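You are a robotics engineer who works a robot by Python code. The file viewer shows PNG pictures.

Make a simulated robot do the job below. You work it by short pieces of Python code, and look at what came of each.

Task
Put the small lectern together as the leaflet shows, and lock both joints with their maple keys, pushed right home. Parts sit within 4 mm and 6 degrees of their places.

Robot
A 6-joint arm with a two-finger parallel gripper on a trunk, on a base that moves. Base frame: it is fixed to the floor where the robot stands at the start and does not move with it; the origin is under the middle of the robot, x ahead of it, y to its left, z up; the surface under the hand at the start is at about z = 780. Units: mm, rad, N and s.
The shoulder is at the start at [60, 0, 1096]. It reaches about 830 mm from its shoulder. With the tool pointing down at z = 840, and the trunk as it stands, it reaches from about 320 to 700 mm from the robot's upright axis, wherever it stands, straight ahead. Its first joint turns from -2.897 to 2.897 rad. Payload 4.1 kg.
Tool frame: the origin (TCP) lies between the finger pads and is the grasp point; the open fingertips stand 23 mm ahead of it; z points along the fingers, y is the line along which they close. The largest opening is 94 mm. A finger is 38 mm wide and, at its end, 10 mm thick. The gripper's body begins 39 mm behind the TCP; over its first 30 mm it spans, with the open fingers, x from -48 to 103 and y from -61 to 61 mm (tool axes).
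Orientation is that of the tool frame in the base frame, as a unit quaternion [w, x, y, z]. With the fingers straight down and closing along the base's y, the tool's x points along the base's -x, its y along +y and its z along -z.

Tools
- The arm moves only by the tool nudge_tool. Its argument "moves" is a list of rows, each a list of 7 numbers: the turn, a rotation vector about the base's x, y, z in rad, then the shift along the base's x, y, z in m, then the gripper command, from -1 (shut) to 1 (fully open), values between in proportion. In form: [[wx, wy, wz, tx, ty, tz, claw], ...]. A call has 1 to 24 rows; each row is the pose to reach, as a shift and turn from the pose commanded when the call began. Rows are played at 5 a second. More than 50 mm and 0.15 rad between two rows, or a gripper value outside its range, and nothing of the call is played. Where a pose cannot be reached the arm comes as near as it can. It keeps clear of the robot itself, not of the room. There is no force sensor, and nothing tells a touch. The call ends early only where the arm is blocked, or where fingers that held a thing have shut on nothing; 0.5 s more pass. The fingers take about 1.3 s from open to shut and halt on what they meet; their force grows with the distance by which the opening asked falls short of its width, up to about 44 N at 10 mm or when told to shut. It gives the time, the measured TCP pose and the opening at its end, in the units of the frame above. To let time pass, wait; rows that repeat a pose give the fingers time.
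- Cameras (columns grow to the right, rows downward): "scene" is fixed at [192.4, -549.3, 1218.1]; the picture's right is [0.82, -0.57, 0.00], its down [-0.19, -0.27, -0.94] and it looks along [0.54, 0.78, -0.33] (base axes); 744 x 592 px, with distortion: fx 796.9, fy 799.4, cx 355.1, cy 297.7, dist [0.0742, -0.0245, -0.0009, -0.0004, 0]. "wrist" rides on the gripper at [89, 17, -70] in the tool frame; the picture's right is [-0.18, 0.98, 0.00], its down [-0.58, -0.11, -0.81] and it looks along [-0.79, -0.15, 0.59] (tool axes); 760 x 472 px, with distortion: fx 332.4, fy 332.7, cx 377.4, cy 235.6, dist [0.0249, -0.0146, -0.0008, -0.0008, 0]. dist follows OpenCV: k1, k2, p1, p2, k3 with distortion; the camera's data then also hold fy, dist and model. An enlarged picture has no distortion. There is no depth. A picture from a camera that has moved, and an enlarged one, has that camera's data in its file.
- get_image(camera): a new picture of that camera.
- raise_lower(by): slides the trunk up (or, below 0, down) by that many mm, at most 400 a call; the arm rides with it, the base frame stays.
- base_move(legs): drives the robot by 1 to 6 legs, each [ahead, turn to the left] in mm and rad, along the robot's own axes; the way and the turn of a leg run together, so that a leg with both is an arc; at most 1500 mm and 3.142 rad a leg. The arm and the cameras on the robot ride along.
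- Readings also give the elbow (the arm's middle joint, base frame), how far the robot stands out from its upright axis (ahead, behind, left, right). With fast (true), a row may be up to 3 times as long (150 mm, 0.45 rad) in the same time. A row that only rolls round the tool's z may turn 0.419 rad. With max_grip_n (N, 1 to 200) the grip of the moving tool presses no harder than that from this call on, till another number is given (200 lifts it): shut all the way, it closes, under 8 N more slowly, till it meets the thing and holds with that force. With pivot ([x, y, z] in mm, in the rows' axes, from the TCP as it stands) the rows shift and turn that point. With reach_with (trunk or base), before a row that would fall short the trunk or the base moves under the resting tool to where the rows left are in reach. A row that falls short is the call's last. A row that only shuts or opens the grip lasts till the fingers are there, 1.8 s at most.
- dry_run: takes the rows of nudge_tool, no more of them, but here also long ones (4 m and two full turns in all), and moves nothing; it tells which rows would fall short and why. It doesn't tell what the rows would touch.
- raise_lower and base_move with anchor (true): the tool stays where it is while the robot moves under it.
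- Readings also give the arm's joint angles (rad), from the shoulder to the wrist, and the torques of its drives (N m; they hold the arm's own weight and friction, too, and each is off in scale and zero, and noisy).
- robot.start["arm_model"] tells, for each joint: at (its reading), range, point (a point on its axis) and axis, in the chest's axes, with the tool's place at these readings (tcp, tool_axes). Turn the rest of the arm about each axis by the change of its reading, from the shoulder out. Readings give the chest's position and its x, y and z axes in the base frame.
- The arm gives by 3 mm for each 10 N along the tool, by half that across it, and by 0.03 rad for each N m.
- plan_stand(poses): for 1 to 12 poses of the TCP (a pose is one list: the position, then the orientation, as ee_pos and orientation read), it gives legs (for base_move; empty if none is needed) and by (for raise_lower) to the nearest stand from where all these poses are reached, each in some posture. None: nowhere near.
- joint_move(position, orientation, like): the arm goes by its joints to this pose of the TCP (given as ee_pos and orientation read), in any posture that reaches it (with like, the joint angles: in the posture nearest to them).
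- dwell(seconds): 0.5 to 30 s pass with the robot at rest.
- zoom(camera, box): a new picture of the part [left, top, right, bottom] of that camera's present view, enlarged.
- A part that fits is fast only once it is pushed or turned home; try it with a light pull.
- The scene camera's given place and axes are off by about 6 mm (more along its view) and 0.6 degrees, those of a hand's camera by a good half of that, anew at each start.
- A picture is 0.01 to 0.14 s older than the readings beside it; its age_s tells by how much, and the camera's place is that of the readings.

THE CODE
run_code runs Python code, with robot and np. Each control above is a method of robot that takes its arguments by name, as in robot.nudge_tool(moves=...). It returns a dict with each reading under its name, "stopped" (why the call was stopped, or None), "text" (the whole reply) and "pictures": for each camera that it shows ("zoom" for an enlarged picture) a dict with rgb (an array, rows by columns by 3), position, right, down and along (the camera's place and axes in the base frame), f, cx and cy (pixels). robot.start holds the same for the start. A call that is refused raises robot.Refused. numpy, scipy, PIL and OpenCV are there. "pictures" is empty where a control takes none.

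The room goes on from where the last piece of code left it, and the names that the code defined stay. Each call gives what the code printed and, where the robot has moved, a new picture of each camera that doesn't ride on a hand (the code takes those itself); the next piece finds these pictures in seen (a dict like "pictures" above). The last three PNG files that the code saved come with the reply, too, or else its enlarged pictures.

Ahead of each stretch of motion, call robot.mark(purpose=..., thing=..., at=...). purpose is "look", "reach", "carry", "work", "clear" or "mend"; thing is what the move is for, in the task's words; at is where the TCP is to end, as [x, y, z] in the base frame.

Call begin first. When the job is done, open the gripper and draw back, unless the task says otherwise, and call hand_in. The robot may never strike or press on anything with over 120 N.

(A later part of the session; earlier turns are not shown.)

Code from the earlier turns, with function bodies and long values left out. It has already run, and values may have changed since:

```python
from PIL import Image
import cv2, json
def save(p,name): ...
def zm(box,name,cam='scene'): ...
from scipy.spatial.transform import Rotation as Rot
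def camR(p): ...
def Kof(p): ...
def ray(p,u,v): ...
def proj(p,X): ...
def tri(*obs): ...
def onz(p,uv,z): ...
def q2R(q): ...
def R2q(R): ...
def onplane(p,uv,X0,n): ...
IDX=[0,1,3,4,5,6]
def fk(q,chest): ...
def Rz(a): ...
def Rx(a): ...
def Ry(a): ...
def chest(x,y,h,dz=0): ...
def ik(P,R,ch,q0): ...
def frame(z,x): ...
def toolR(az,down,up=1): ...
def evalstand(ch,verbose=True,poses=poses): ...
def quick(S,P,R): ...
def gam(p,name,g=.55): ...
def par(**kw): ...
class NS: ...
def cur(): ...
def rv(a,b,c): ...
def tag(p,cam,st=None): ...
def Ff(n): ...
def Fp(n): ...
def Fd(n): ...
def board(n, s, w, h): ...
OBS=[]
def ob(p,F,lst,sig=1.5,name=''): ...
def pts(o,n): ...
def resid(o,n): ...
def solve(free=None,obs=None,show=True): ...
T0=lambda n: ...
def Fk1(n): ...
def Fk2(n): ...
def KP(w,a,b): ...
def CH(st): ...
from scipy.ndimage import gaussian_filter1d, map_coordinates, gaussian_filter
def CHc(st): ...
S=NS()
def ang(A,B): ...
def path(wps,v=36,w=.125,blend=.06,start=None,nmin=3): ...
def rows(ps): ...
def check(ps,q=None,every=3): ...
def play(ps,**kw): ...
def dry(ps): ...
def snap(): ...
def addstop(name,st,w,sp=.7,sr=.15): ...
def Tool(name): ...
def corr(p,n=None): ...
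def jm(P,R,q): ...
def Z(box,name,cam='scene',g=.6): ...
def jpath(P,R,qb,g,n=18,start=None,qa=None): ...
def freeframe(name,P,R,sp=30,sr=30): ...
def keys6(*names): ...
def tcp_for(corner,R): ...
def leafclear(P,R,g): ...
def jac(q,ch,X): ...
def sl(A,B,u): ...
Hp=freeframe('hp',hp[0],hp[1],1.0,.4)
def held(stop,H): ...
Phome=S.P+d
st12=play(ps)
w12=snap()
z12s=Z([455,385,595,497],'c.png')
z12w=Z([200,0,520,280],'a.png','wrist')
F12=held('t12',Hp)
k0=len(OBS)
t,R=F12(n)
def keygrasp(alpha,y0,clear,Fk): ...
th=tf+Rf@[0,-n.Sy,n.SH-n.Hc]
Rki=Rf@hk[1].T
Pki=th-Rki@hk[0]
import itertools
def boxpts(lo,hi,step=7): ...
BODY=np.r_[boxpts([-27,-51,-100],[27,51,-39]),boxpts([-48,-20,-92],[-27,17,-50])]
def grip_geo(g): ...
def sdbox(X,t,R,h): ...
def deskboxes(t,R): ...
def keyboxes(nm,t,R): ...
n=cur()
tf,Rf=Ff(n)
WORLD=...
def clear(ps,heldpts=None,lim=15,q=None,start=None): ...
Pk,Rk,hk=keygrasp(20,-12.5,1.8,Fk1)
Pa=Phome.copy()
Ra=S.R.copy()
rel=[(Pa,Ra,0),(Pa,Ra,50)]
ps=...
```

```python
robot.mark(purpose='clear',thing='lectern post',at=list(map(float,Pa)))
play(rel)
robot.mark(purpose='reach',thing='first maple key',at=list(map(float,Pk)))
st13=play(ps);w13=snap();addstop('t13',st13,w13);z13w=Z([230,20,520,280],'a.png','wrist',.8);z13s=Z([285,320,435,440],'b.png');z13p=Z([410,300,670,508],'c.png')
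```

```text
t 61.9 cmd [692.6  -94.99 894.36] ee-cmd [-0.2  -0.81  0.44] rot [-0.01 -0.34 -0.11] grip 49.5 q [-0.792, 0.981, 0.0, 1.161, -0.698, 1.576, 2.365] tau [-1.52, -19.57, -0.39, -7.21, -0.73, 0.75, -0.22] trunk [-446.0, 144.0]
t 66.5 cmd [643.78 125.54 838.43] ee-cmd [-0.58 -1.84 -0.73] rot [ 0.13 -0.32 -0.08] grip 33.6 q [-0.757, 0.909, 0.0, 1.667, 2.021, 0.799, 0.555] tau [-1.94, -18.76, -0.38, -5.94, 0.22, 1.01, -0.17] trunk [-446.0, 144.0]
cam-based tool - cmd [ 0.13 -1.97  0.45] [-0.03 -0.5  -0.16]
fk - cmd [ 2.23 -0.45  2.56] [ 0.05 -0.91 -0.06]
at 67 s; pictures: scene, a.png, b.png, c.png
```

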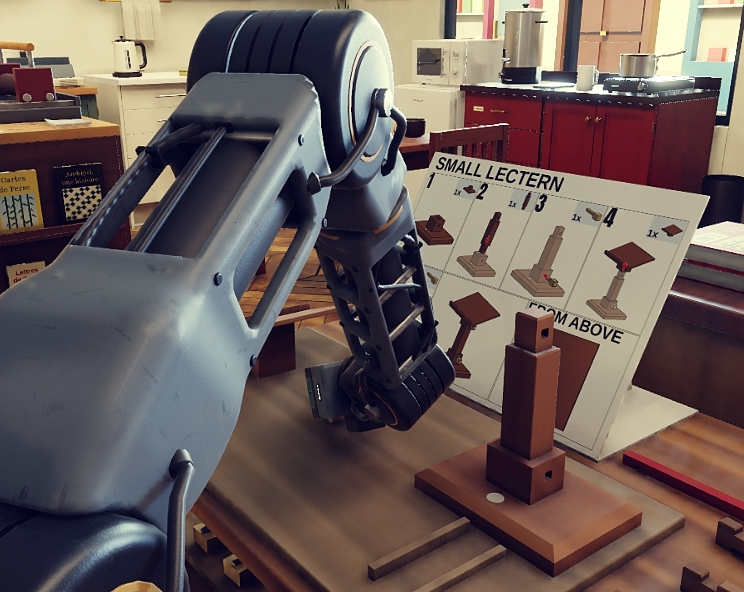

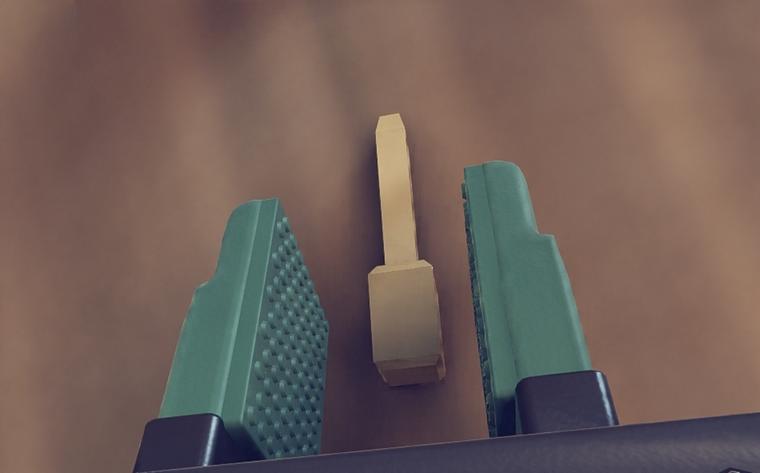

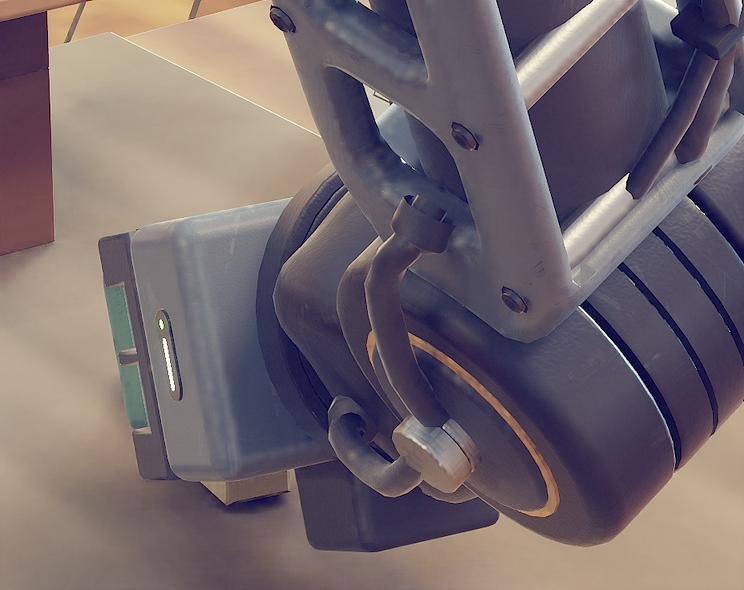

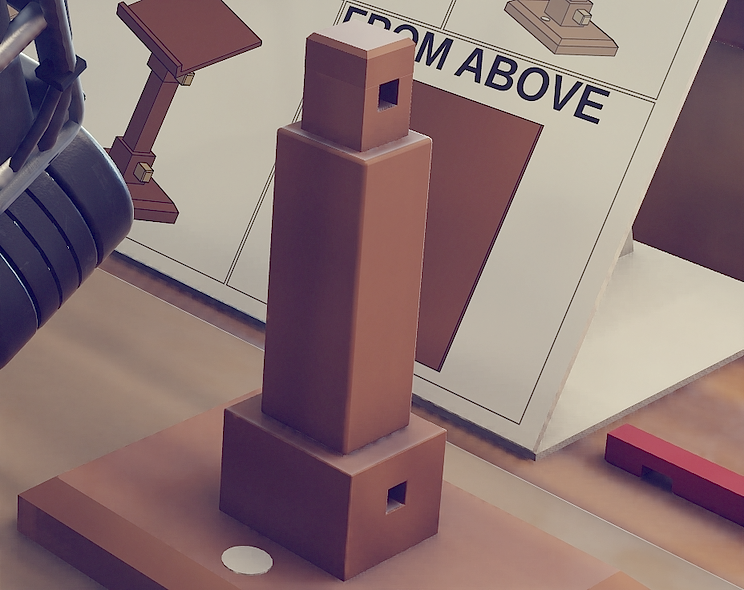

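```python
z13k=Z([320,72,435,245],'a.png','wrist',.9)
```

```text
at 67 s; pictures: a.png
```

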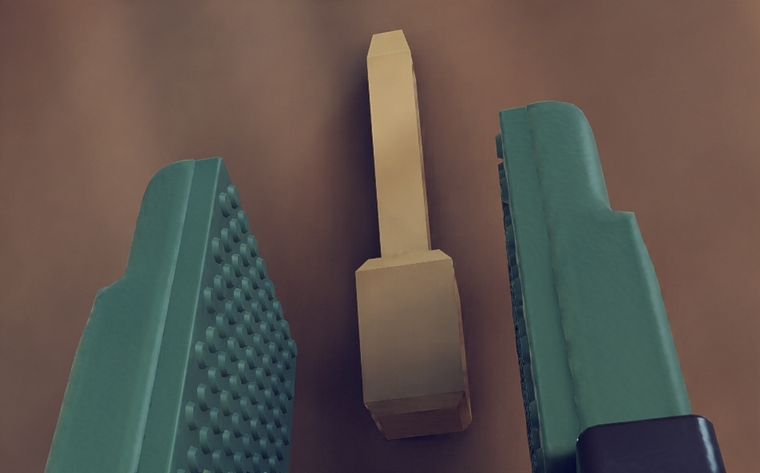

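```python
k0=len(OBS)
ob(z13k,Fk1,[(KP('tip',-1,1),(373,34)),(KP('tip',1,1),(402,29.5)),(KP('s',-1,1),(367,58)),(KP('s',1,1),(410.5,52)),(KP('front',-1,1),(367,259.5)),(KP('front',1,1),(439,249)),(KP('f',-1,1),(355.5,271.5)),(KP('f',1,1),(451.5,258)),(KP('r',-1,1),(364,402)),(KP('r',1,1),(463,391)),(KP('rear',-1,-1),(387,439.5)),(KP('rear',1,-1),(462,431.5)),(KP('r',1,-1),(472,423))],1.5,'k13')
print(resid(OBS[-1],cur()).T)
solve(keys6('t13')+['k1x','k1y','k1a','kl','ul','kw','kh','kc','ki','uc','ui','uw'],[o for o in OBS if o['F'] in(Fk1,Fk2)])
n=cur();P,R=Tool('t13')(n);print(P-S.P,np.degrees(Rot.from_matrix(R@S.R.T).as_rotvec()))
print(proj(corr(z13k),[P+R@[a,b*(33.6/2+.9),23] for a,b in((19,-1),(-19,-1),(19,1))]))
```

```text
[[-3.81 -3.45 -3.39 -4.01 -5.5  -0.1  -3.45 -3.58 -3.59 -2.13 -1.76 -1.37 -3.42]
 [ 2.76  2.05  2.26  0.81  5.78  5.31  2.52  2.55  2.68  1.65  2.78  2.23  0.43]]
t13_x=-0.58(0.2), t13_y=-0.31(0.2), t13_z=0.07(0.4), t13_a=0.02(0.1), t13_b=-0.00(0.1), t13_c=0.10(0.1), k1x=648.75(0.1), k1y=151.01(0.1), k1a=-11.13(0.1), kl=27.43(0.2), ul=48.75(0.2), kw=7.97(0.0), kh=8.06(0.0), kc=2.17(0.1), ki=1.48(0.1), uc=6.07(0.2), ui=1.23(0.1), uw=4.00(0.1)
k1s 0.9/2.0 | k2s 0.6/1.2 | k1w 1.0/2.2 | k3 1.0/2.6 | k6 0.7/1.7 | k13 1.2/2.7
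[-0.81 -2.22 -0.08] [ 0.09 -0.4  -0.01]
[[220.68 154.76]
 [296.98 352.51]
 [498.85 109.  ]]
at 67 s; pictures: none, as the robot has not moved
```

```python
S.P,S.R=P.copy(),R.copy()
Pk,Rk,hk=keygrasp(20,-12.5,1.8,Fk1)
robot.mark(purpose='reach',thing='first maple key',at=list(map(float,Pk)))
st14=play(path([(Pk,Rk,34)],v=8)+[(Pk,Rk,0)]);w14=snap();addstop('t14',st14,w14);z14k=Z([300,20,440,225],'a.png','wrist',.9)
KEYPTS=np.r_[boxpts([-8,-27.3,-8],[8,0,8],4),boxpts([-4,0,-4],[4,48.8,4],4)]
for k in('k1h','k1s'):WORLD.pop(k)
S.hw=16
th=tf+Rf@[0,-n.Sy,n.SH-n.Hc];Rki=Rf@hk[1].T;Pki=th-Rki@hk[0]
ps=path([(Pk+[-10,-5,50],Rk,0),([585,20,895],sl(Rk,Rki,.2),0),([590,-190,890],sl(Rk,Rki,.6),0),(Pki+Rf@[-12,-75,8],Rki,0),(Pki+Rf@[0,-55,0],Rki,0)],v=30,blend=.03)
check(ps);clear(ps,hk[0]+KEYPTS@hk[1].T,lim=25);print(dry(ps))
```

```text
t 68.5 cmd [643.76 125.62 820.43] ee-cmd [ 2.24  0.28 -0.63] rot [-0.02  0.42  0.04] grip 14.8 q [-0.759, 0.962, 0.0, 1.632, 2.026, 0.805, 0.552] tau [-1.66, -18.81, -0.6, -6.16, 0.33, 1.04, -0.21] trunk [-446.0, 144.0]
cam-based tool - cmd [ 1.63  0.87 -0.1 ] [-0.17  0.17 -0.09]
fk - cmd [3.34 1.97 1.45] [-0.12 -0.11  0.1 ]
0 [642. 125. 827.] [-0.76  0.94  1.66  2.03  0.81  0.54] 
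3 [619.  90. 878.] [-0.72  0.74  1.86  1.98  0.84  0.56] 
6 [587.  14. 894.] [-0.58  0.59  2.11  1.88  0.96  0.48] 
9 [587. -71. 893.] [-0.35  0.57  2.17  1.66  1.09  0.44] 
12 [ 589. -157.  891.] [-0.11  0.59  2.16  1.41  1.21  0.43] 
15 [ 635. -214.  877.] [0.02 0.75 1.91 1.23 1.33 0.5 ] 
18 [ 695. -226.  856.] [0.02 0.94 1.59 1.18 1.41 0.61] 
19 [ 698. -221.  854.] [0.01 0.95 1.57 1.19 1.41 0.62] 
20 rows, max step 28.5 0.025 {('fing', 'mat'): (5.3, 0), ('fing', 'table'): (17.6, 0), ('body', 'mat'): (9.9, 0), ('body', 'table'): (22.2, 0), ('wrist', 'base'): (23.4, 0), ('held', 'mat'): (3.0, 0), ('held', 'table'): (15.3, 0), ('held', 'sock'): (6.2, 19), ('held', 'post'): (19.4, 19), ('held', 'base'): (13.7, 19), ('fing', 'base'): (17.3, 19), ('body', 'others'): (24.0, 19)}
every row is in reach
at 69 s; pictures: scene, a.png
```

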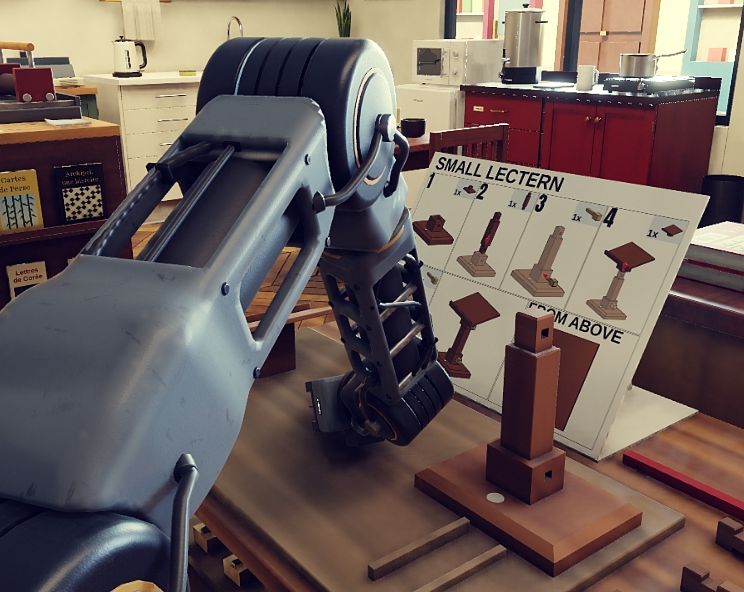

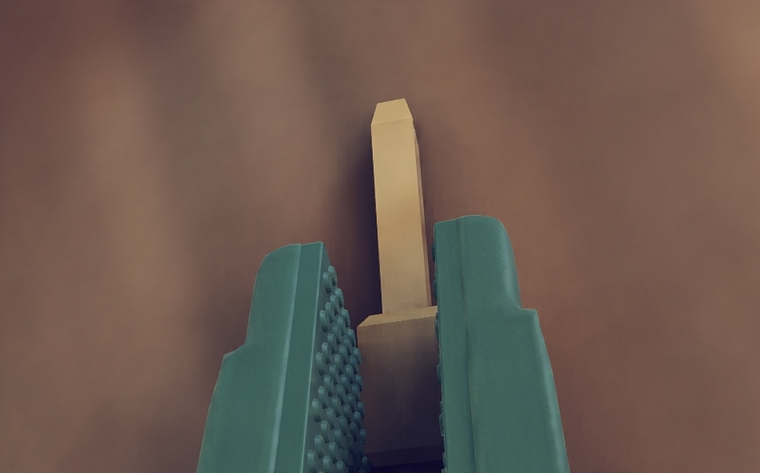

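```python
robot.mark(purpose='carry',thing='first maple key',at=list(map(float,ps[-1][0])))
st15=play(ps);w15=snap();addstop('t15',st15,w15);z15k=Z([300,20,440,225],'a.png','wrist',.8);z15s=Z([505,425,645,537],'b.png');save(w15,'c.png')
```

```text
t 72.9 cmd [ 698.24 -221.12  853.96] ee-cmd [2.16 1.72 0.44] rot [-0.11  0.18 -0.04] grip 14.8 q [0.003, 0.953, 0.0, 1.564, 1.194, 1.408, 0.621] tau [-1.32, -18.78, -0.14, -5.14, 0.6, 1.01, -0.21] trunk [-446.0, 144.0]
cam-based tool - cmd [ 2.54  1.99 -0.97] [-0.16 -0.02 -0.16]
fk - cmd [3.33 2.36 2.41] [-0.12 -0.39 -0.03]
at 73 s; pictures: scene, a.png, b.png, c.png
```

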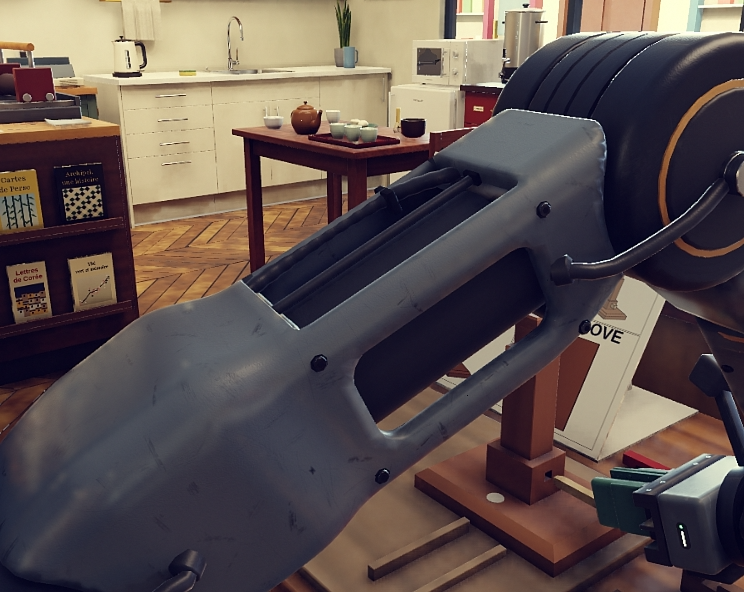

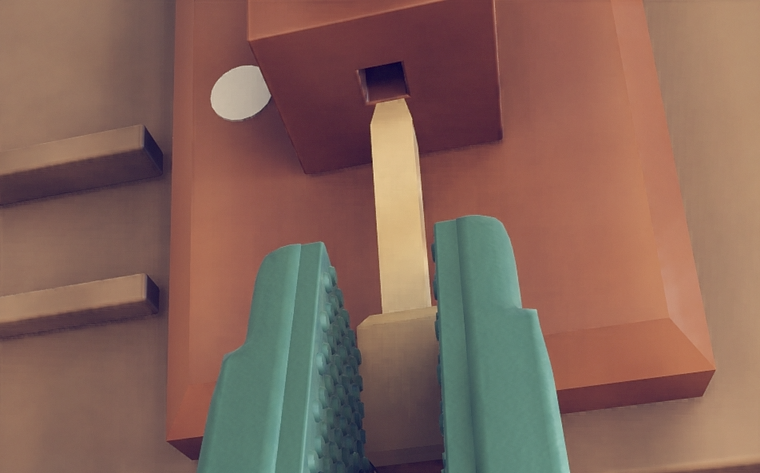

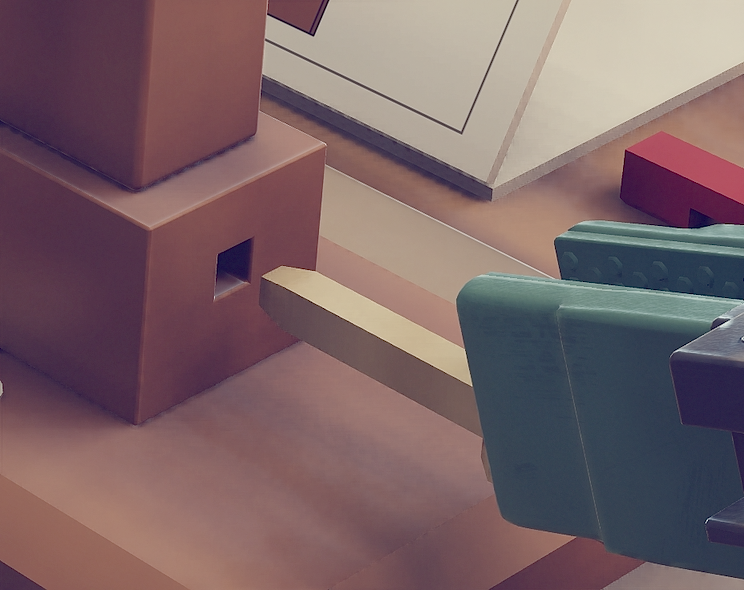

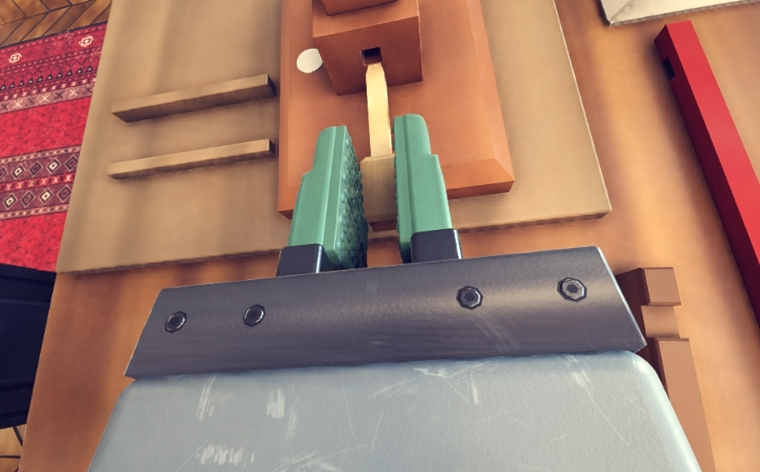

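```python
Hk=freeframe('hk',hk[0],hk[1],1.5,1.0);F15=held('t15',Hk);k0=len(OBS)
ob(z15k,F15,[(KP('tip',-1,1),(377,102.5)),(KP('tip',1,1),(404.5,98)),(KP('s',-1,1),(371,124)),(KP('s',1,1),(412,118.5)),(KP('front',-1,1),(369,315.5)),(KP('f',-1,1),(357,327))],1.2,'k15w')
ob(z15k,Ff,[('(-Sx,-Sy,SH)',(248,40)),('(-Sx,-Sy,B2)',(305,174)),('(Sx,-Sy,B2)',(503,139)),('(Hox-Hx,-Sy,SH-Hc+Hz)',(358,68)),('(Hox+Hx,-Sy,SH-Hc+Hz)',(404,61)),('(Hox+Hx,-Sy,SH-Hc-Hz)',(411,97)),('(Hox-Hx,-Sy,SH-Hc-Hz)',(365,104)),('(Bx,-By,B1)',(716,370)),('(Bx,-By,0)',(702,397)),('(Bx-Bc,-By+Bc,B2)',(669,318)),('(-Bx,-By,B1)',(166,441))],1.2,'f15w')
ob(z15s,F15,[(KP('tip',-1,1),(261,276)),(KP('tip',1,1),(281,266)),(KP('tip',-1,-1),(259.5,305)),(KP('s',1,1),(315,271)),(KP('s',-1,1),(284,286)),(KP('s',-1,-1),(281,329)),(KP('f',-1,-1),(489,481))],1.2,'k15s')
ob(z15s,Ff,[('(-Sx,-Sy,SH)',(149,226)),('(Sx,-Sy,SH)',(327,143)),('(-Sx,-Sy,B2)',(137,425)),('(Hox-Hx,-Sy,SH-Hc+Hz)',(217,253)),('(Hox+Hx,-Sy,SH-Hc+Hz)',(253,237)),('(Hox+Hx,-Sy,SH-Hc-Hz)',(250,283)),('(Hox-Hx,-Sy,SH-Hc-Hz)',(214,301))],1.2,'f15s')
solve(keys6('t15','hk'),OBS[k0:]);n=cur();t,R=F15(n)
print('tip rel hole',Rf.T@(t+R@[0,n.ul,0]-th),'rot',np.degrees(Rot.from_matrix(Rf.T@R).as_rotvec()));print(Tool('t15')(n)[0]-S.P)
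print(resid(OBS[-2],n).T,resid(OBS[-1],n).T)
```

```text
t15_x=-1.25(0.2), t15_y=-1.29(0.2), t15_z=-0.43(0.2), t15_a=-0.04(0.1), t15_b=-0.09(0.1), t15_c=0.18(0.1), hk_x=-0.07(0.2), hk_y=0.37(0.2), hk_z=-0.93(0.3), hk_a=0.01(0.3), hk_b=0.16(0.3), hk_c=-0.23(0.7)
k15w 1.0/2.3 | f15w 0.8/1.9 | k15s 0.9/1.6 | f15s 1.2/3.2
tip rel hole [ 1.29 -6.67 -0.52] rot [-0.   -0.19  0.18]
[ 1.1   0.57 -0.7 ]
[[-0.63  0.64 -1.43  0.64  0.92  0.49 -1.42]
 [ 0.07 -0.78 -0.01  0.42  1.25  0.1  -1.6 ]] [[ 1.48  0.6  -0.78  1.21  0.14 -0.63  0.56]
 [ 3.16  0.92  1.21  0.88 -0.35 -0.03 -0.55]]
at 73 s; pictures: none, as the robot has not moved
```

```python
Kh=S.P+(th-(t+R@[0,n.ul,0]))+Rf@[0,n.ul,0];print(Kh)
robot.mark(purpose='work',thing='first maple key',at=list(map(float,Kh)))
ps=[(Kh+Rf@[0,-d,0],S.R,0) for d in(54,52,49,46,42,38,34,30,27)]
st16=play(ps);w16=snap();addstop('t16',st16,w16);z16k=Z([300,20,440,225],'a.png','wrist',.8);z16s=Z([505,425,645,537],'b.png')
```

```text
[ 694.98 -165.79  854.49]
t 75.0 cmd [ 695.94 -192.77  854.49] ee-cmd [ 2.46  2.77 -1.19] rot [-0.11  0.18 -0.04] grip 14.7 q [-0.052, 0.939, 0.0, 1.593, 1.241, 1.374, 0.616] tau [-2.25, -18.6, 0.1, -5.37, 0.76, 0.93, -0.2] trunk [-446.0, 144.0]
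cam-based tool - cmd [ 1.5   2.18 -0.78] [-0.13 -0.02 -0.08]
fk - cmd [3.8  2.05 2.6 ] [-0.01 -0.5  -0.03]
at 75 s; pictures: scene, a.png, b.png
```

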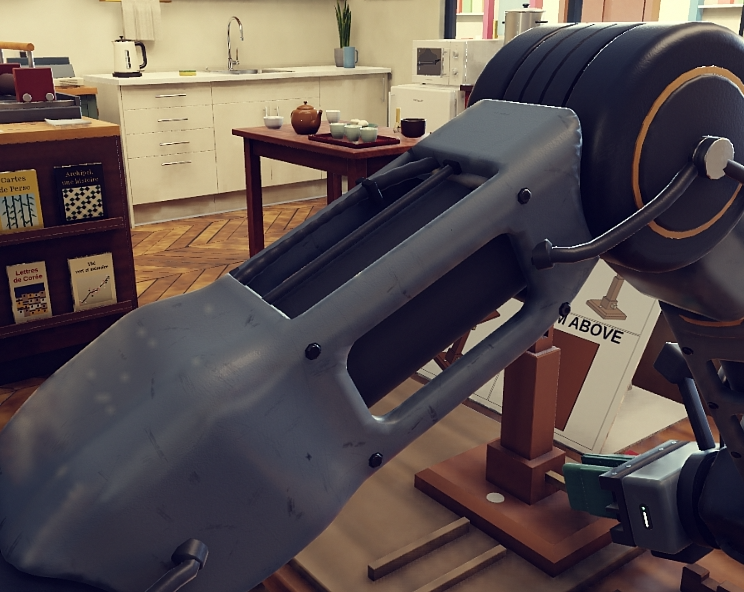

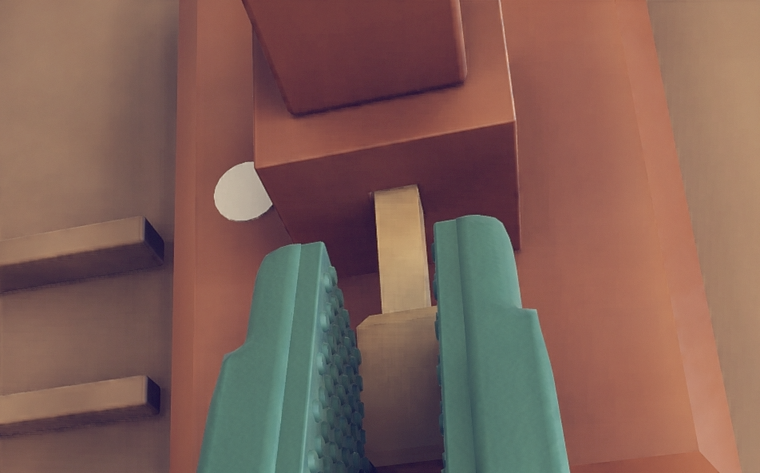

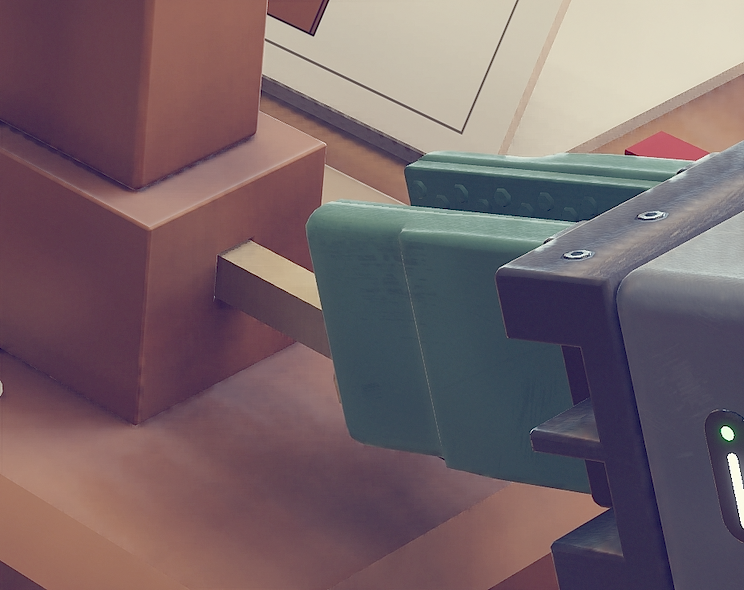

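```python
ps=[(Kh+Rf@[0,-d,0],S.R,0) for d in(24,19,14,10,7,4,2,0,-1.5,-3)]
st17=play(ps);w17=snap();addstop('t17',st17,w17);z17k=Z([300,20,440,225],'a.png','wrist',.8);z17s=Z([505,425,645,537],'b.png')
def force(st,ref,X):
    J=jac(np.array(st['joint angles']),CHc(st),np.array(X,float));dt=(np.array(st['joint torques'])-ref['joint torques'])[IDX];W=np.diag([1,.5,1,2,2,2]);return -np.linalg.lstsq(W@J[:,:3],W@dt,rcond=None)[0]
print(force(st17,st16,th))
```

```text
t 77.3 cmd [ 694.87 -162.79  854.49] ee-cmd [1.83 0.39 0.91] rot [-0.22  0.16 -0.15] grip 14.7 q [-0.11, 0.929, 0.0, 1.614, 1.288, 1.337, 0.618] tau [-4.02, -18.44, -0.33, -4.72, 0.73, 1.36, -0.26] trunk [-446.0, 144.0]
cam-based tool - cmd [1.75 0.87 0.54] [-0.22 -0.13 -0.19]
fk - cmd [3.54 0.31 2.6 ] [-0.13 -0.38 -0.15]
[ 1.76 -3.03 -0.52]
at 77 s; pictures: scene, a.png, b.png
```

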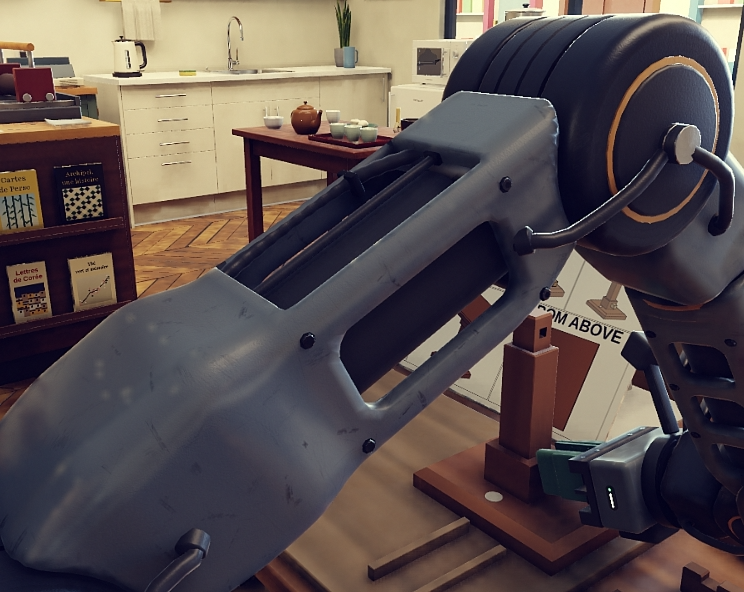

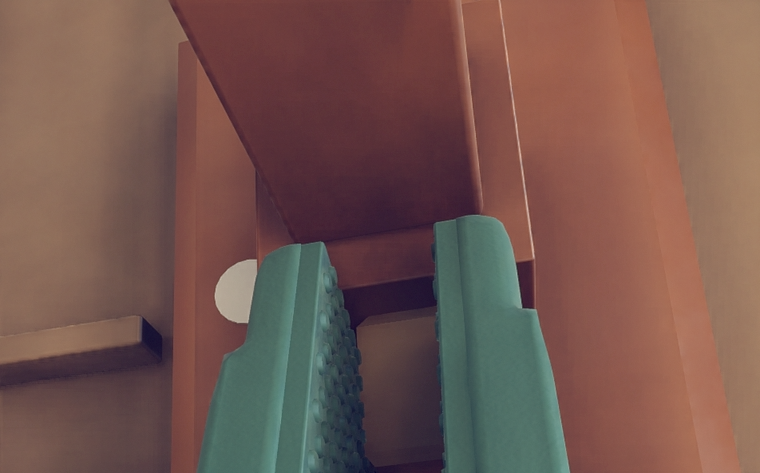

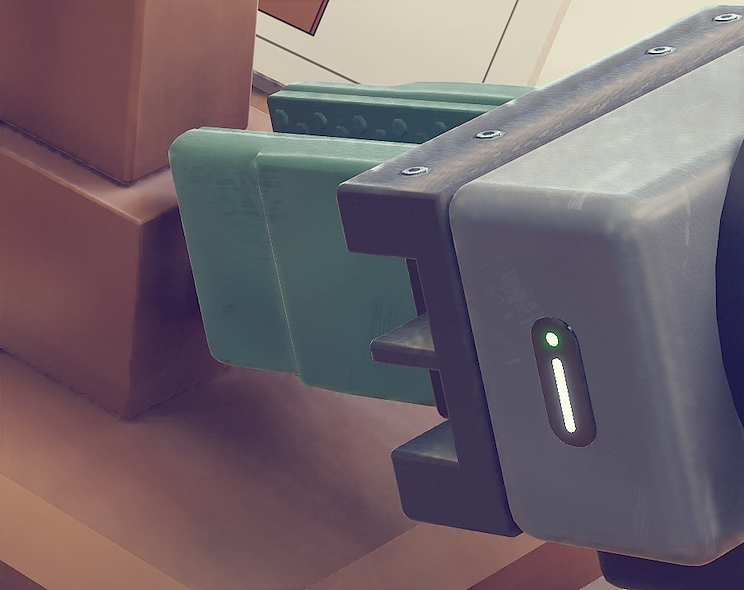

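```python
def flatframe(name,t,R,sp=5,sr=2):
    par(**{name+'_x':(0,sp),name+'_y':(0,sp),name+'_c':(0,sr)});t=t.copy();R=R.copy()
    def F(n): d=n.__dict__;return t+[d[name+'_x'],d[name+'_y'],0],Rz(d[name+'_c'])@R
    return F
def keys3(nm): return [nm+'_x',nm+'_y',nm+'_c']
Ff17=flatframe('f17',tf,Rf);k0=len(OBS)
ob(z17s,Ff17,[('(-Sx,-Sy,SH)',(139,222)),('(-Sx,-Sy,B2)',(127,421))],1.2,'f17s')
ob(z17k,Ff17,[('(Sx,-Sy,SH)',(536,258)),('(-Bx,By,B1)',(178,43))],1.2,'f17w')
ob(z17s,Tool('t17'),[('(scx,-scy1,scz)',(414,171)),('(scx,-scy2,scz)',(488,135)),('(scx,scy2,scz)',(661,51)),('(scx,scy1,scz)',(727,17))],1.2,'g17')
ob(z16s,Tool('t16'),[('(scx,-scy1,scz)',(577,255)),('(scx,-scy2,scz)',(652,216))],1.2,'g16')
ob(z16k,Ff,[('(-Sx,-Sy,SH)',(255,167)),('(Sx,-Sy,SH)',(517,120)),('(Sx,-Sy,B2)',(521,248)),('(Hox-Hx,-Sy,SH-Hc+Hz)',(369,192))],1.2,'f16w')
solve(keys6('t17','t16')+keys3('f17'),OBS[k0:]);n=cur();t,R=held('t17',Hk)(n);a,A=Ff17(n);print(A.T@(t-a)-[0,-n.Sy,n.SH-n.Hc]);t,R=held('t16',Hk)(n);print(Rf.T@(t-th))
```

```text
t17_x=-0.40(0.3), t17_y=-1.86(0.3), t17_z=-0.78(0.2), t17_a=0.06(0.1), t17_b=-0.01(0.1), t17_c=0.01(0.1), t16_x=-0.51(0.1), t16_y=-2.15(0.2), t16_z=0.06(0.2), t16_a=0.02(0.1), t16_b=0.03(0.1), t16_c=0.09(0.1), f17_x=0.08(0.3), f17_y=2.34(0.2), f17_c=0.08(0.2)
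f17s 1.2/1.6 | f17w 0.7/1.1 | g17 0.5/1.0 | g16 0.4/0.8 | f16w 0.8/1.3
[ 0.29 -1.14  0.65]
[  0.5  -27.24  -0.19]
at 77 s; pictures: none, as the robot has not moved
```

```python
robot.mark(purpose='work',thing='first maple key',at=list(map(float,Kh+Rf@[0,-2,0])))
ps=[(Kh+Rf@[0,-d,0],S.R,0) for d in(-1.5,.5,2)]
st18=play(ps);w18=snap();addstop('t18',st18,w18);z18k=Z([300,20,440,225],'a.png','wrist',.5);z18s=Z([505,425,645,537],'b.png')
print(force(st18,st16,th))
```

```text
t 78.2 cmd [ 695.05 -167.79  854.49] ee-cmd [ 2.25  3.79 -0.49] rot [-0.04  0.11 -0.09] grip 14.7 q [-0.105, 0.93, 0.0, 1.611, 1.283, 1.342, 0.618] tau [-1.38, -17.81, -0.36, -6.06, 0.59, 1.05, -0.23] trunk [-446.0, 144.0]
cam-based tool - cmd [1.19 3.33 0.15] [-0.12  0.04 -0.09]
fk - cmd [3.31 3.68 2.94] [-0.09 -0.43  0.02]
[ 0.06  1.8  -0.54]
at 78 s; pictures: scene, a.png, b.png
```

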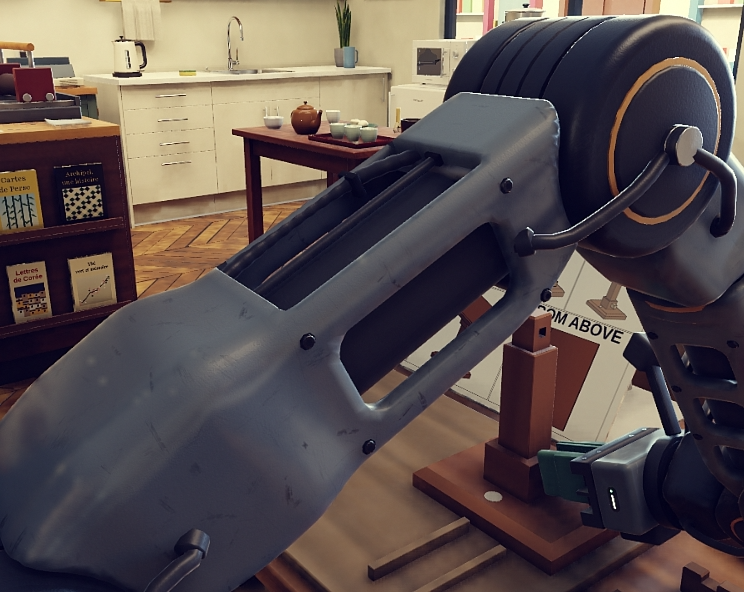

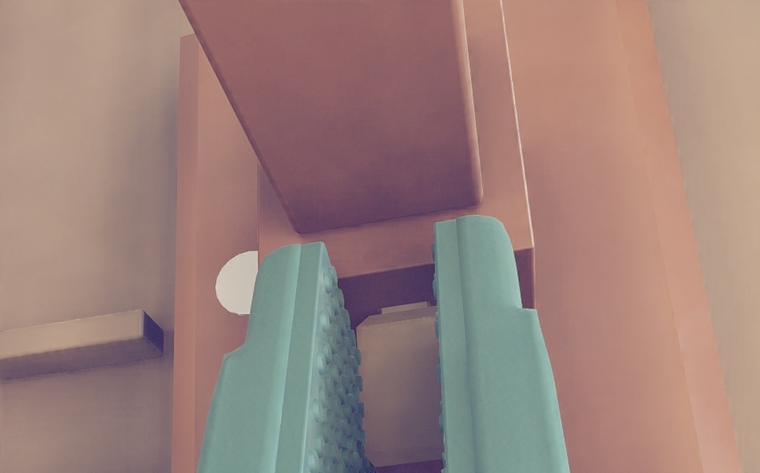

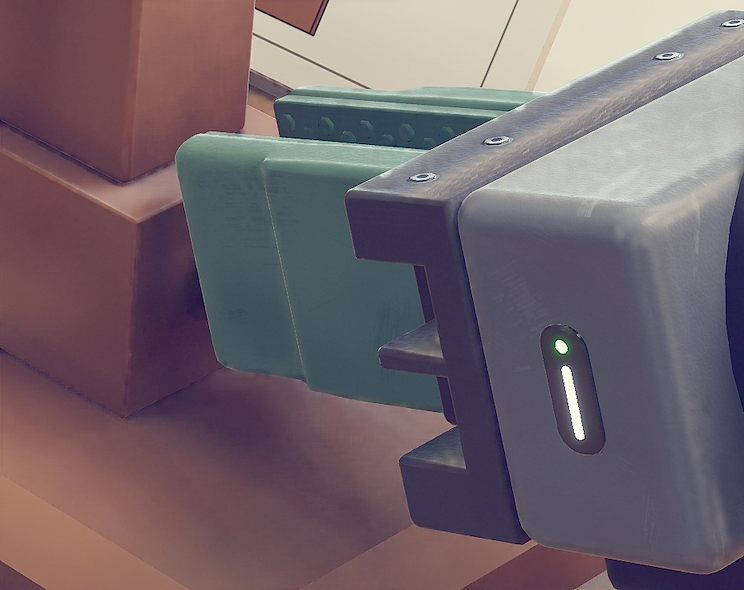

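```python
z18h=Z([345,115,445,177],'a.png','wrist',.5)
Image.fromarray(np.hstack([cv2.resize((255*(z['rgb'][230:360,320:550]/255.)**.45).astype(np.uint8),None,fx=3,fy=3,interpolation=cv2.INTER_CUBIC) for z in(z17k,z18k)])).save('b.png')
```

```text
at 78 s; pictures: a.png, b.png
```

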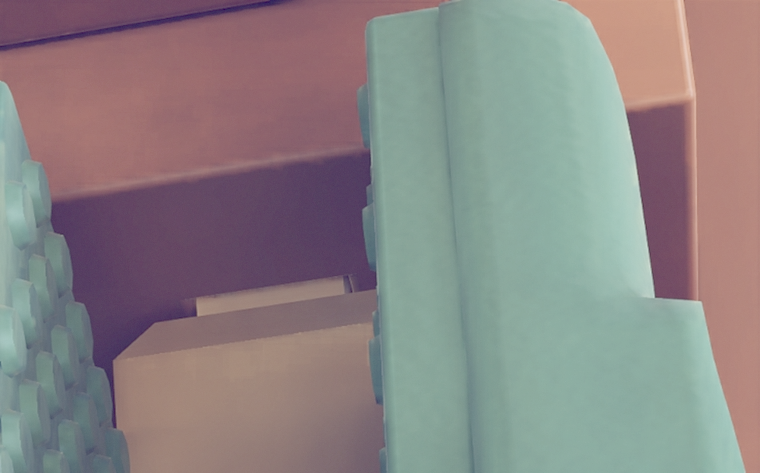

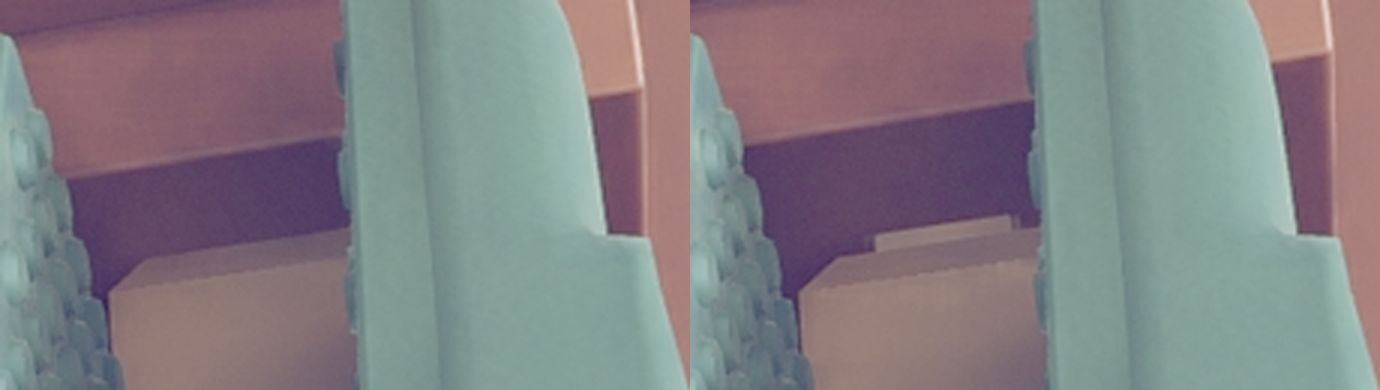

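```python
robot.mark(purpose='work',thing='first maple key',at=list(map(float,Kh+Rf@[0,3,0])))
ps=[(Kh+Rf@[0,d,z],S.R,0) for d,z in((0,0),(2,0),(2.8,-.8),(3.3,-2.2),(4.5,-3.2),(6,-3.4))]
st19=play(ps);w19=snap();addstop('t19',st19,w19);z19h=Z([345,115,445,177],'a.png','wrist',.5);z19s=Z([505,425,645,537],'b.png')
print(force(st19,st16,th))
```

```text
t 79.6 cmd [ 694.76 -159.79  851.09] ee-cmd [ 0.74 -2.71  3.11] rot [ 0.19  0.12 -0.09] grip 14.7 q [-0.113, 0.934, 0.0, 1.611, 1.292, 1.339, 0.614] tau [-5.9, -14.32, -0.21, -5.32, 0.75, 0.02, -0.23] trunk [-446.0, 144.0]
cam-based tool - cmd [ 1.2  -1.93  2.42] [ 0.1  -0.1  -0.19]
fk - cmd [ 4.07 -3.29  6.56] [ 0.14 -0.51 -0.04]
[-3.2  -8.59  7.88]
at 80 s; pictures: scene, a.png, b.png
```

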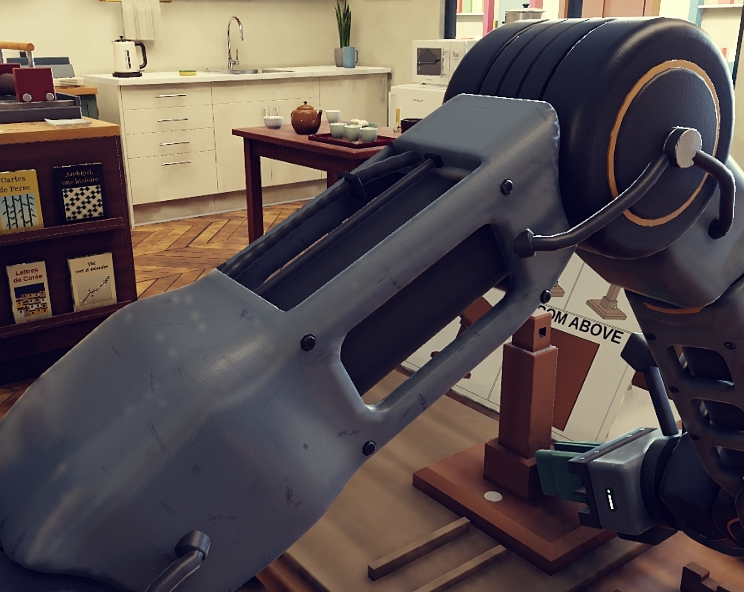

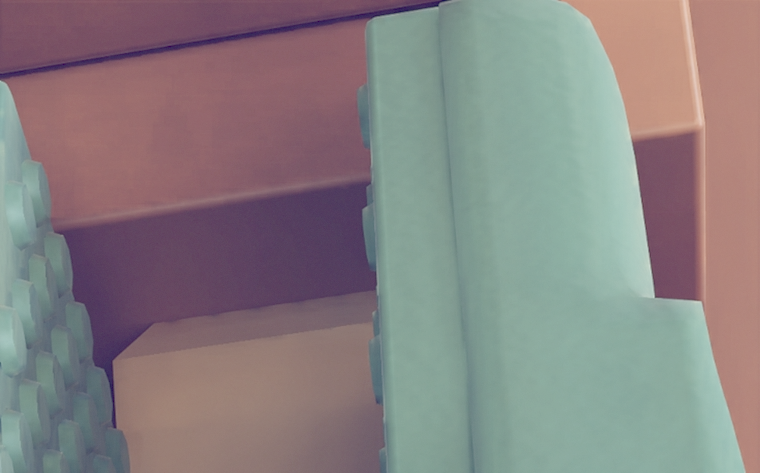

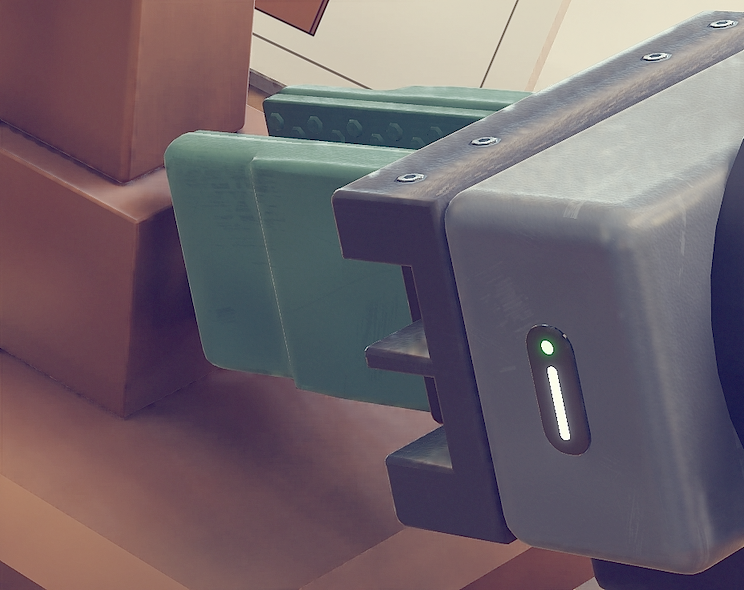

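```python
ps=[(Kh+Rf@[0,d,z],S.R,0) for d,z in((4,-2),(2,0),(0,0),(-2,0))]
st20=play(ps);w20=snap();addstop('t20',st20,w20);z20h=Z([345,115,445,177],'a.png','wrist',.5);z20s=Z([505,425,645,537],'b.png')
print(force(st20,st16,th))
```

```text
t 80.9 cmd [ 695.05 -167.79  854.49] ee-cmd [1.65 1.29 0.41] rot [-0.11  0.18 -0.04] grip 14.7 q [-0.103, 0.93, 0.0, 1.611, 1.283, 1.342, 0.616] tau [-1.49, -17.36, -0.16, -5.15, 0.54, 1.18, -0.12] trunk [-446.0, 144.0]
cam-based tool - cmd [ 1.86  2.93 -0.02] [-0.12 -0.15 -0.13]
fk - cmd [4.07 2.21 2.84] [-0.08 -0.53 -0.06]
[ 1.44  1.89 -0.33]
at 81 s; pictures: scene, a.png, b.png
```

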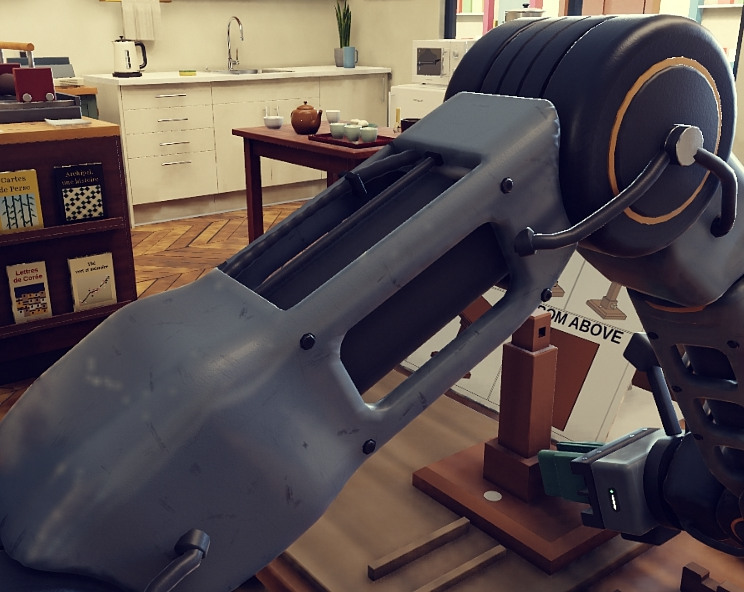

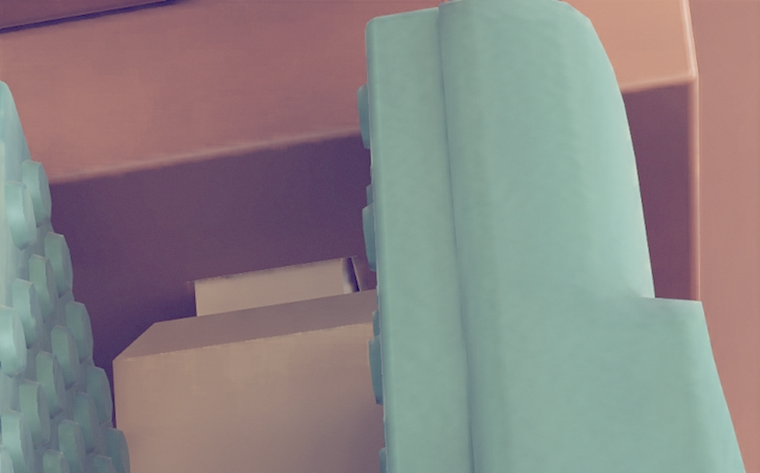

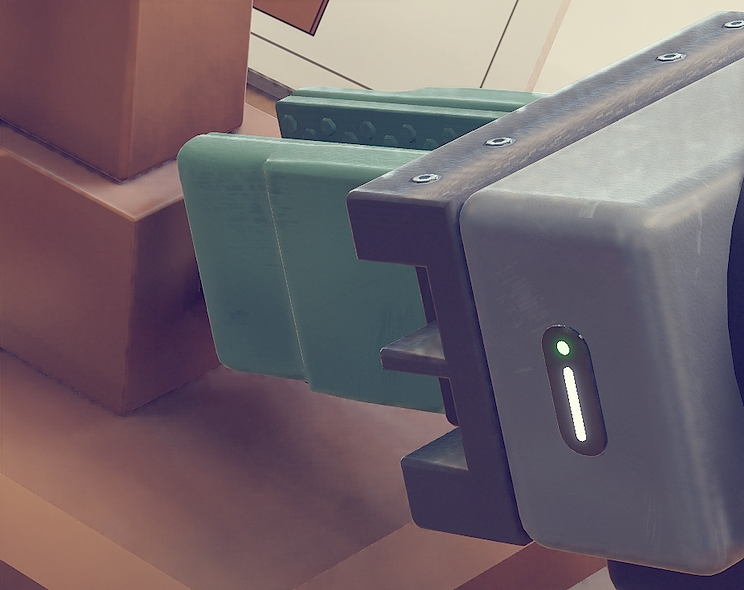

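```python
robot.mark(purpose='work',thing='first maple key',at=list(map(float,Kh+Rf@[0,2.3,0])))
play([(Kh+Rf@[0,d,z],S.R,0) for d,z in((0,-.2),(1.5,-.4),(2.3,-.4))])
w21=snap();addstop('t21',S.st,w21);z21h=Z([345,115,445,177],'a.png','wrist',.5)
n=cur();td,Rd=Fd(n);tt=np.radians(n.dt)
Rl=frame([0,1,0],[np.cos(tt),0,np.sin(tt)]);Pl=np.array(board(n,16,-n.dW+18,2.9));Pd=td+Rd@Pl;Rdg=Rd@Rl;hd=(-Rl.T@Pl,Rl.T);print(Pd)
def jspline(qs,gs,v=40,w=.135,blend=.05,dq=.2):
    ch=CHc(S.st);qs=np.array(qs);d=[np.abs(b-a).max()+np.linalg.norm(fk(a,ch)[0]-fk(b,ch)[0])/150 for a,b in zip(qs,qs[1:])];T=np.r_[0,np.cumsum(d)];N=300;t=np.linspace(0,T[-1],N)
    Q=np.array([np.interp(t,T,qs[:,k]) for k in range(7)]).T;G=np.interp(t,T,gs)
    B=np.r_[2*Q[0]-Q[:0:-1],Q,2*Q[-1]-Q[-2::-1]];Q=gaussian_filter1d(B,blend*N,axis=0)[N-1:2*N-1]
    F=[fk(q,ch)[:2] for q in Q];c=np.r_[0,np.cumsum([max(np.linalg.norm(a[0]-b[0])/v,ang(a[1],b[1])/w,np.abs(p-q).max()/dq) for a,b,p,q in zip(F,F[1:],Q,Q[1:])])]
    m=int(np.ceil(c[-1]+2));k=np.arange(m)+.5;vel=np.minimum(1,np.minimum(k,m-k)/2.);u=np.cumsum(vel)/vel.sum()*c[-1]
    Qs=np.array([np.interp(u,c,Q[:,j]) for j in range(7)]).T
    return [(*fk(q,ch)[:2],g) for q,g in zip(Qs,np.interp(u,c,G))],Qs
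ch=CHc(S.st)
def IK(P,R,q0):
    q,e=ik(np.array(P,float),R,ch,q0);assert e<.5,e;return q
q0=IK(S.P,S.R,S.st['joint angles']);q1=IK(S.P+Rf@[0,-40,28],S.R,q0);q2=IK([610,-200,930],S.R,q1)
Pdp=Pd-Rdg[:,2]*52
q4=IK(Pdp,Rdg,[-1.5,1.4,0,.8,1.4,-1.3,-2.87]);q3=IK(Pdp+[-5,-35,45],Rdg,q4)
WORLD.update(keyboxes('k1',th+Rf@[0,3,0],Rf));S.hw=0
ps,Qs=jspline([q0,q1,q2,q3,q4],[34]*5,v=46,w=.14,blend=.025,dq=.24)
for p,q in zip(ps,Qs):print(p[0].round(),q[IDX])
clear(ps,lim=25,start=(S.P,S.R,34))
```

```text
t 81.7 cmd [ 694.89 -163.49  854.09] ee-cmd [1.81 1.49 0.11] rot [-0.11  0.18 -0.04] grip 14.7 q [-0.112, 0.929, 0.0, 1.616, 1.292, 1.335, 0.616] tau [-2.41, -18.37, -0.37, -5.14, 0.5, 1.21, -0.2] trunk [-446.0, 144.0]
cam-based tool - cmd [ 1.29  1.23 -0.98] [-0.23 -0.12 -0.18]
fk - cmd [3.69 1.88 2.65] [-0.1  -0.41 -0.23]
[576.27 295.2  860.5 ]
[ 695. -173.  861.] [-0.09  0.92  1.63  1.27  1.35  0.62]
[ 689. -197.  883.] [-0.04  0.85  1.66  1.22  1.39  0.64]
[ 653. -202.  910.] [-0.02  0.72  1.83  1.21  1.39  0.6 ]
[ 623. -193.  920.] [-0.03  0.61  1.97  1.21  1.34  0.51]
[ 628. -180.  910.] [-0.07  0.61  1.96  1.22  1.25  0.41]
[ 638. -167.  899.] [-0.12  0.63  1.94  1.23  1.17  0.31]
[ 649. -154.  888.] [-0.16  0.64  1.92  1.23  1.09  0.22]
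[ 659. -141.  878.] [-0.21  0.66  1.89  1.24  1.01  0.12]
[ 668. -128.  868.] [-0.25  0.68  1.87  1.25  0.93  0.03]
[ 678. -115.  860.] [-0.29  0.69  1.84  1.25  0.85 -0.07]
[ 686. -101.  852.] [-0.34  0.71  1.82  1.26  0.77 -0.16]
[694. -88. 845.] [-0.38  0.73  1.79  1.27  0.69 -0.25]
[702. -74. 839.] [-0.42  0.74  1.77  1.27  0.61 -0.35]
[709. -60. 833.] [-0.46  0.76  1.74  1.28  0.53 -0.44]
[715. -45. 829.] [-0.51  0.78  1.72  1.29  0.45 -0.54]
[721. -30. 825.] [-0.55  0.79  1.69  1.29  0.37 -0.63]
[725. -15. 823.] [-0.59  0.81  1.67  1.3   0.29 -0.73]
[729.   0. 821.] [-0.64  0.83  1.64  1.31  0.21 -0.82]
[731.  16. 820.] [-0.68  0.84  1.62  1.31  0.13 -0.92]
[733.  32. 820.] [-0.73  0.86  1.59  1.32  0.05 -1.01]
[733.  48. 820.] [-0.77  0.88  1.56  1.33 -0.03 -1.11]
[732.  64. 822.] [-0.82  0.9   1.54  1.33 -0.11 -1.21]
[729.  81. 824.] [-0.86  0.91  1.51  1.34 -0.2  -1.31]
[725.  98. 827.] [-0.91  0.93  1.49  1.35 -0.28 -1.41]
[719. 114. 831.] [-0.95  0.95  1.46  1.36 -0.37 -1.51]
[712. 131. 835.] [-1.    0.97  1.43  1.36 -0.46 -1.62]
[702. 147. 841.] [-1.05  0.99  1.4   1.37 -0.55 -1.72]
[691. 163. 846.] [-1.1   1.01  1.37  1.38 -0.64 -1.83]
[677. 179. 853.] [-1.15  1.03  1.35  1.39 -0.73 -1.94]
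[662. 194. 860.] [-1.2   1.05  1.32  1.39 -0.82 -2.05]
[643. 209. 867.] [-1.25  1.07  1.29  1.4  -0.92 -2.16]
[623. 222. 875.] [-1.31  1.09  1.26  1.41 -1.02 -2.28]
[600. 234. 882.] [-1.36  1.11  1.22  1.42 -1.12 -2.4 ]
[574. 246. 891.] [-1.42  1.13  1.19  1.43 -1.22 -2.52]
[545. 257. 897.] [-1.47  1.16  1.15  1.44 -1.32 -2.65]
[523. 278. 888.] [-1.52  1.27  0.98  1.45 -1.41 -2.79]
[524. 293. 867.] [-1.53  1.39  0.8   1.46 -1.41 -2.86]
[524. 296. 860.] [-1.53  1.43  0.74  1.47 -1.4  -2.88]
38 rows, max step 44.6 0.138 {('fing', 'base'): (-11.0, 13), ('fing', 'sock'): (-22.6, 11), ('fing', 'post'): (-16.0, 10), ('fing', 'k1h'): (-0.5, 11), ('fing', 'k1s'): (-3.8, 12), ('body', 'post'): (-15.7, 9), ('body', 'ten'): (-2.8, 11), ('body', 'k1h'): (-5.7, 12), ('fing', 'mat'): (-6.0, 19), ('body', 'sock'): (-21.3, 14), ('flange', 'post'): (-15.0, 16), ('body', 'base'): (5.1, 17), ('body', 'k1s'): (-3.4, 14), ('flange', 'ten'): (-8.5, 14), ('stalk', 'post'): (14.0, 14), ('wrist', 'post'): (-41.2, 15), ('wrist', 'ten'): (-41.9, 15), ('fing', 'table'): (3.6, 18), ('fore', 'post'): (-25.2, 15), ('fore', 'ten'): (-25.8, 15), ('flange', 'sock'): (24.6, 17), ('cam', 'base'): (18.6, 18), ('cam', 'mat'): (-7.0, 23), ('cam', 'table'): (5.3, 23), ('stalk', 'mat'): (15.4, 24), ('body', 'mat'): (11.7, 37), ('body', 'dboard'): (-3.0, 30), ('flange', 'dboard'): (14.7, 30), ('fing', 'dboard'): (-3.0, 34), ('body', 'k2h'): (7.0, 37), ('fing', 'k2h'): (15.4, 37), ('body', 'table'): (24.0, 37)}
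at 82 s; pictures: scene, a.png
```

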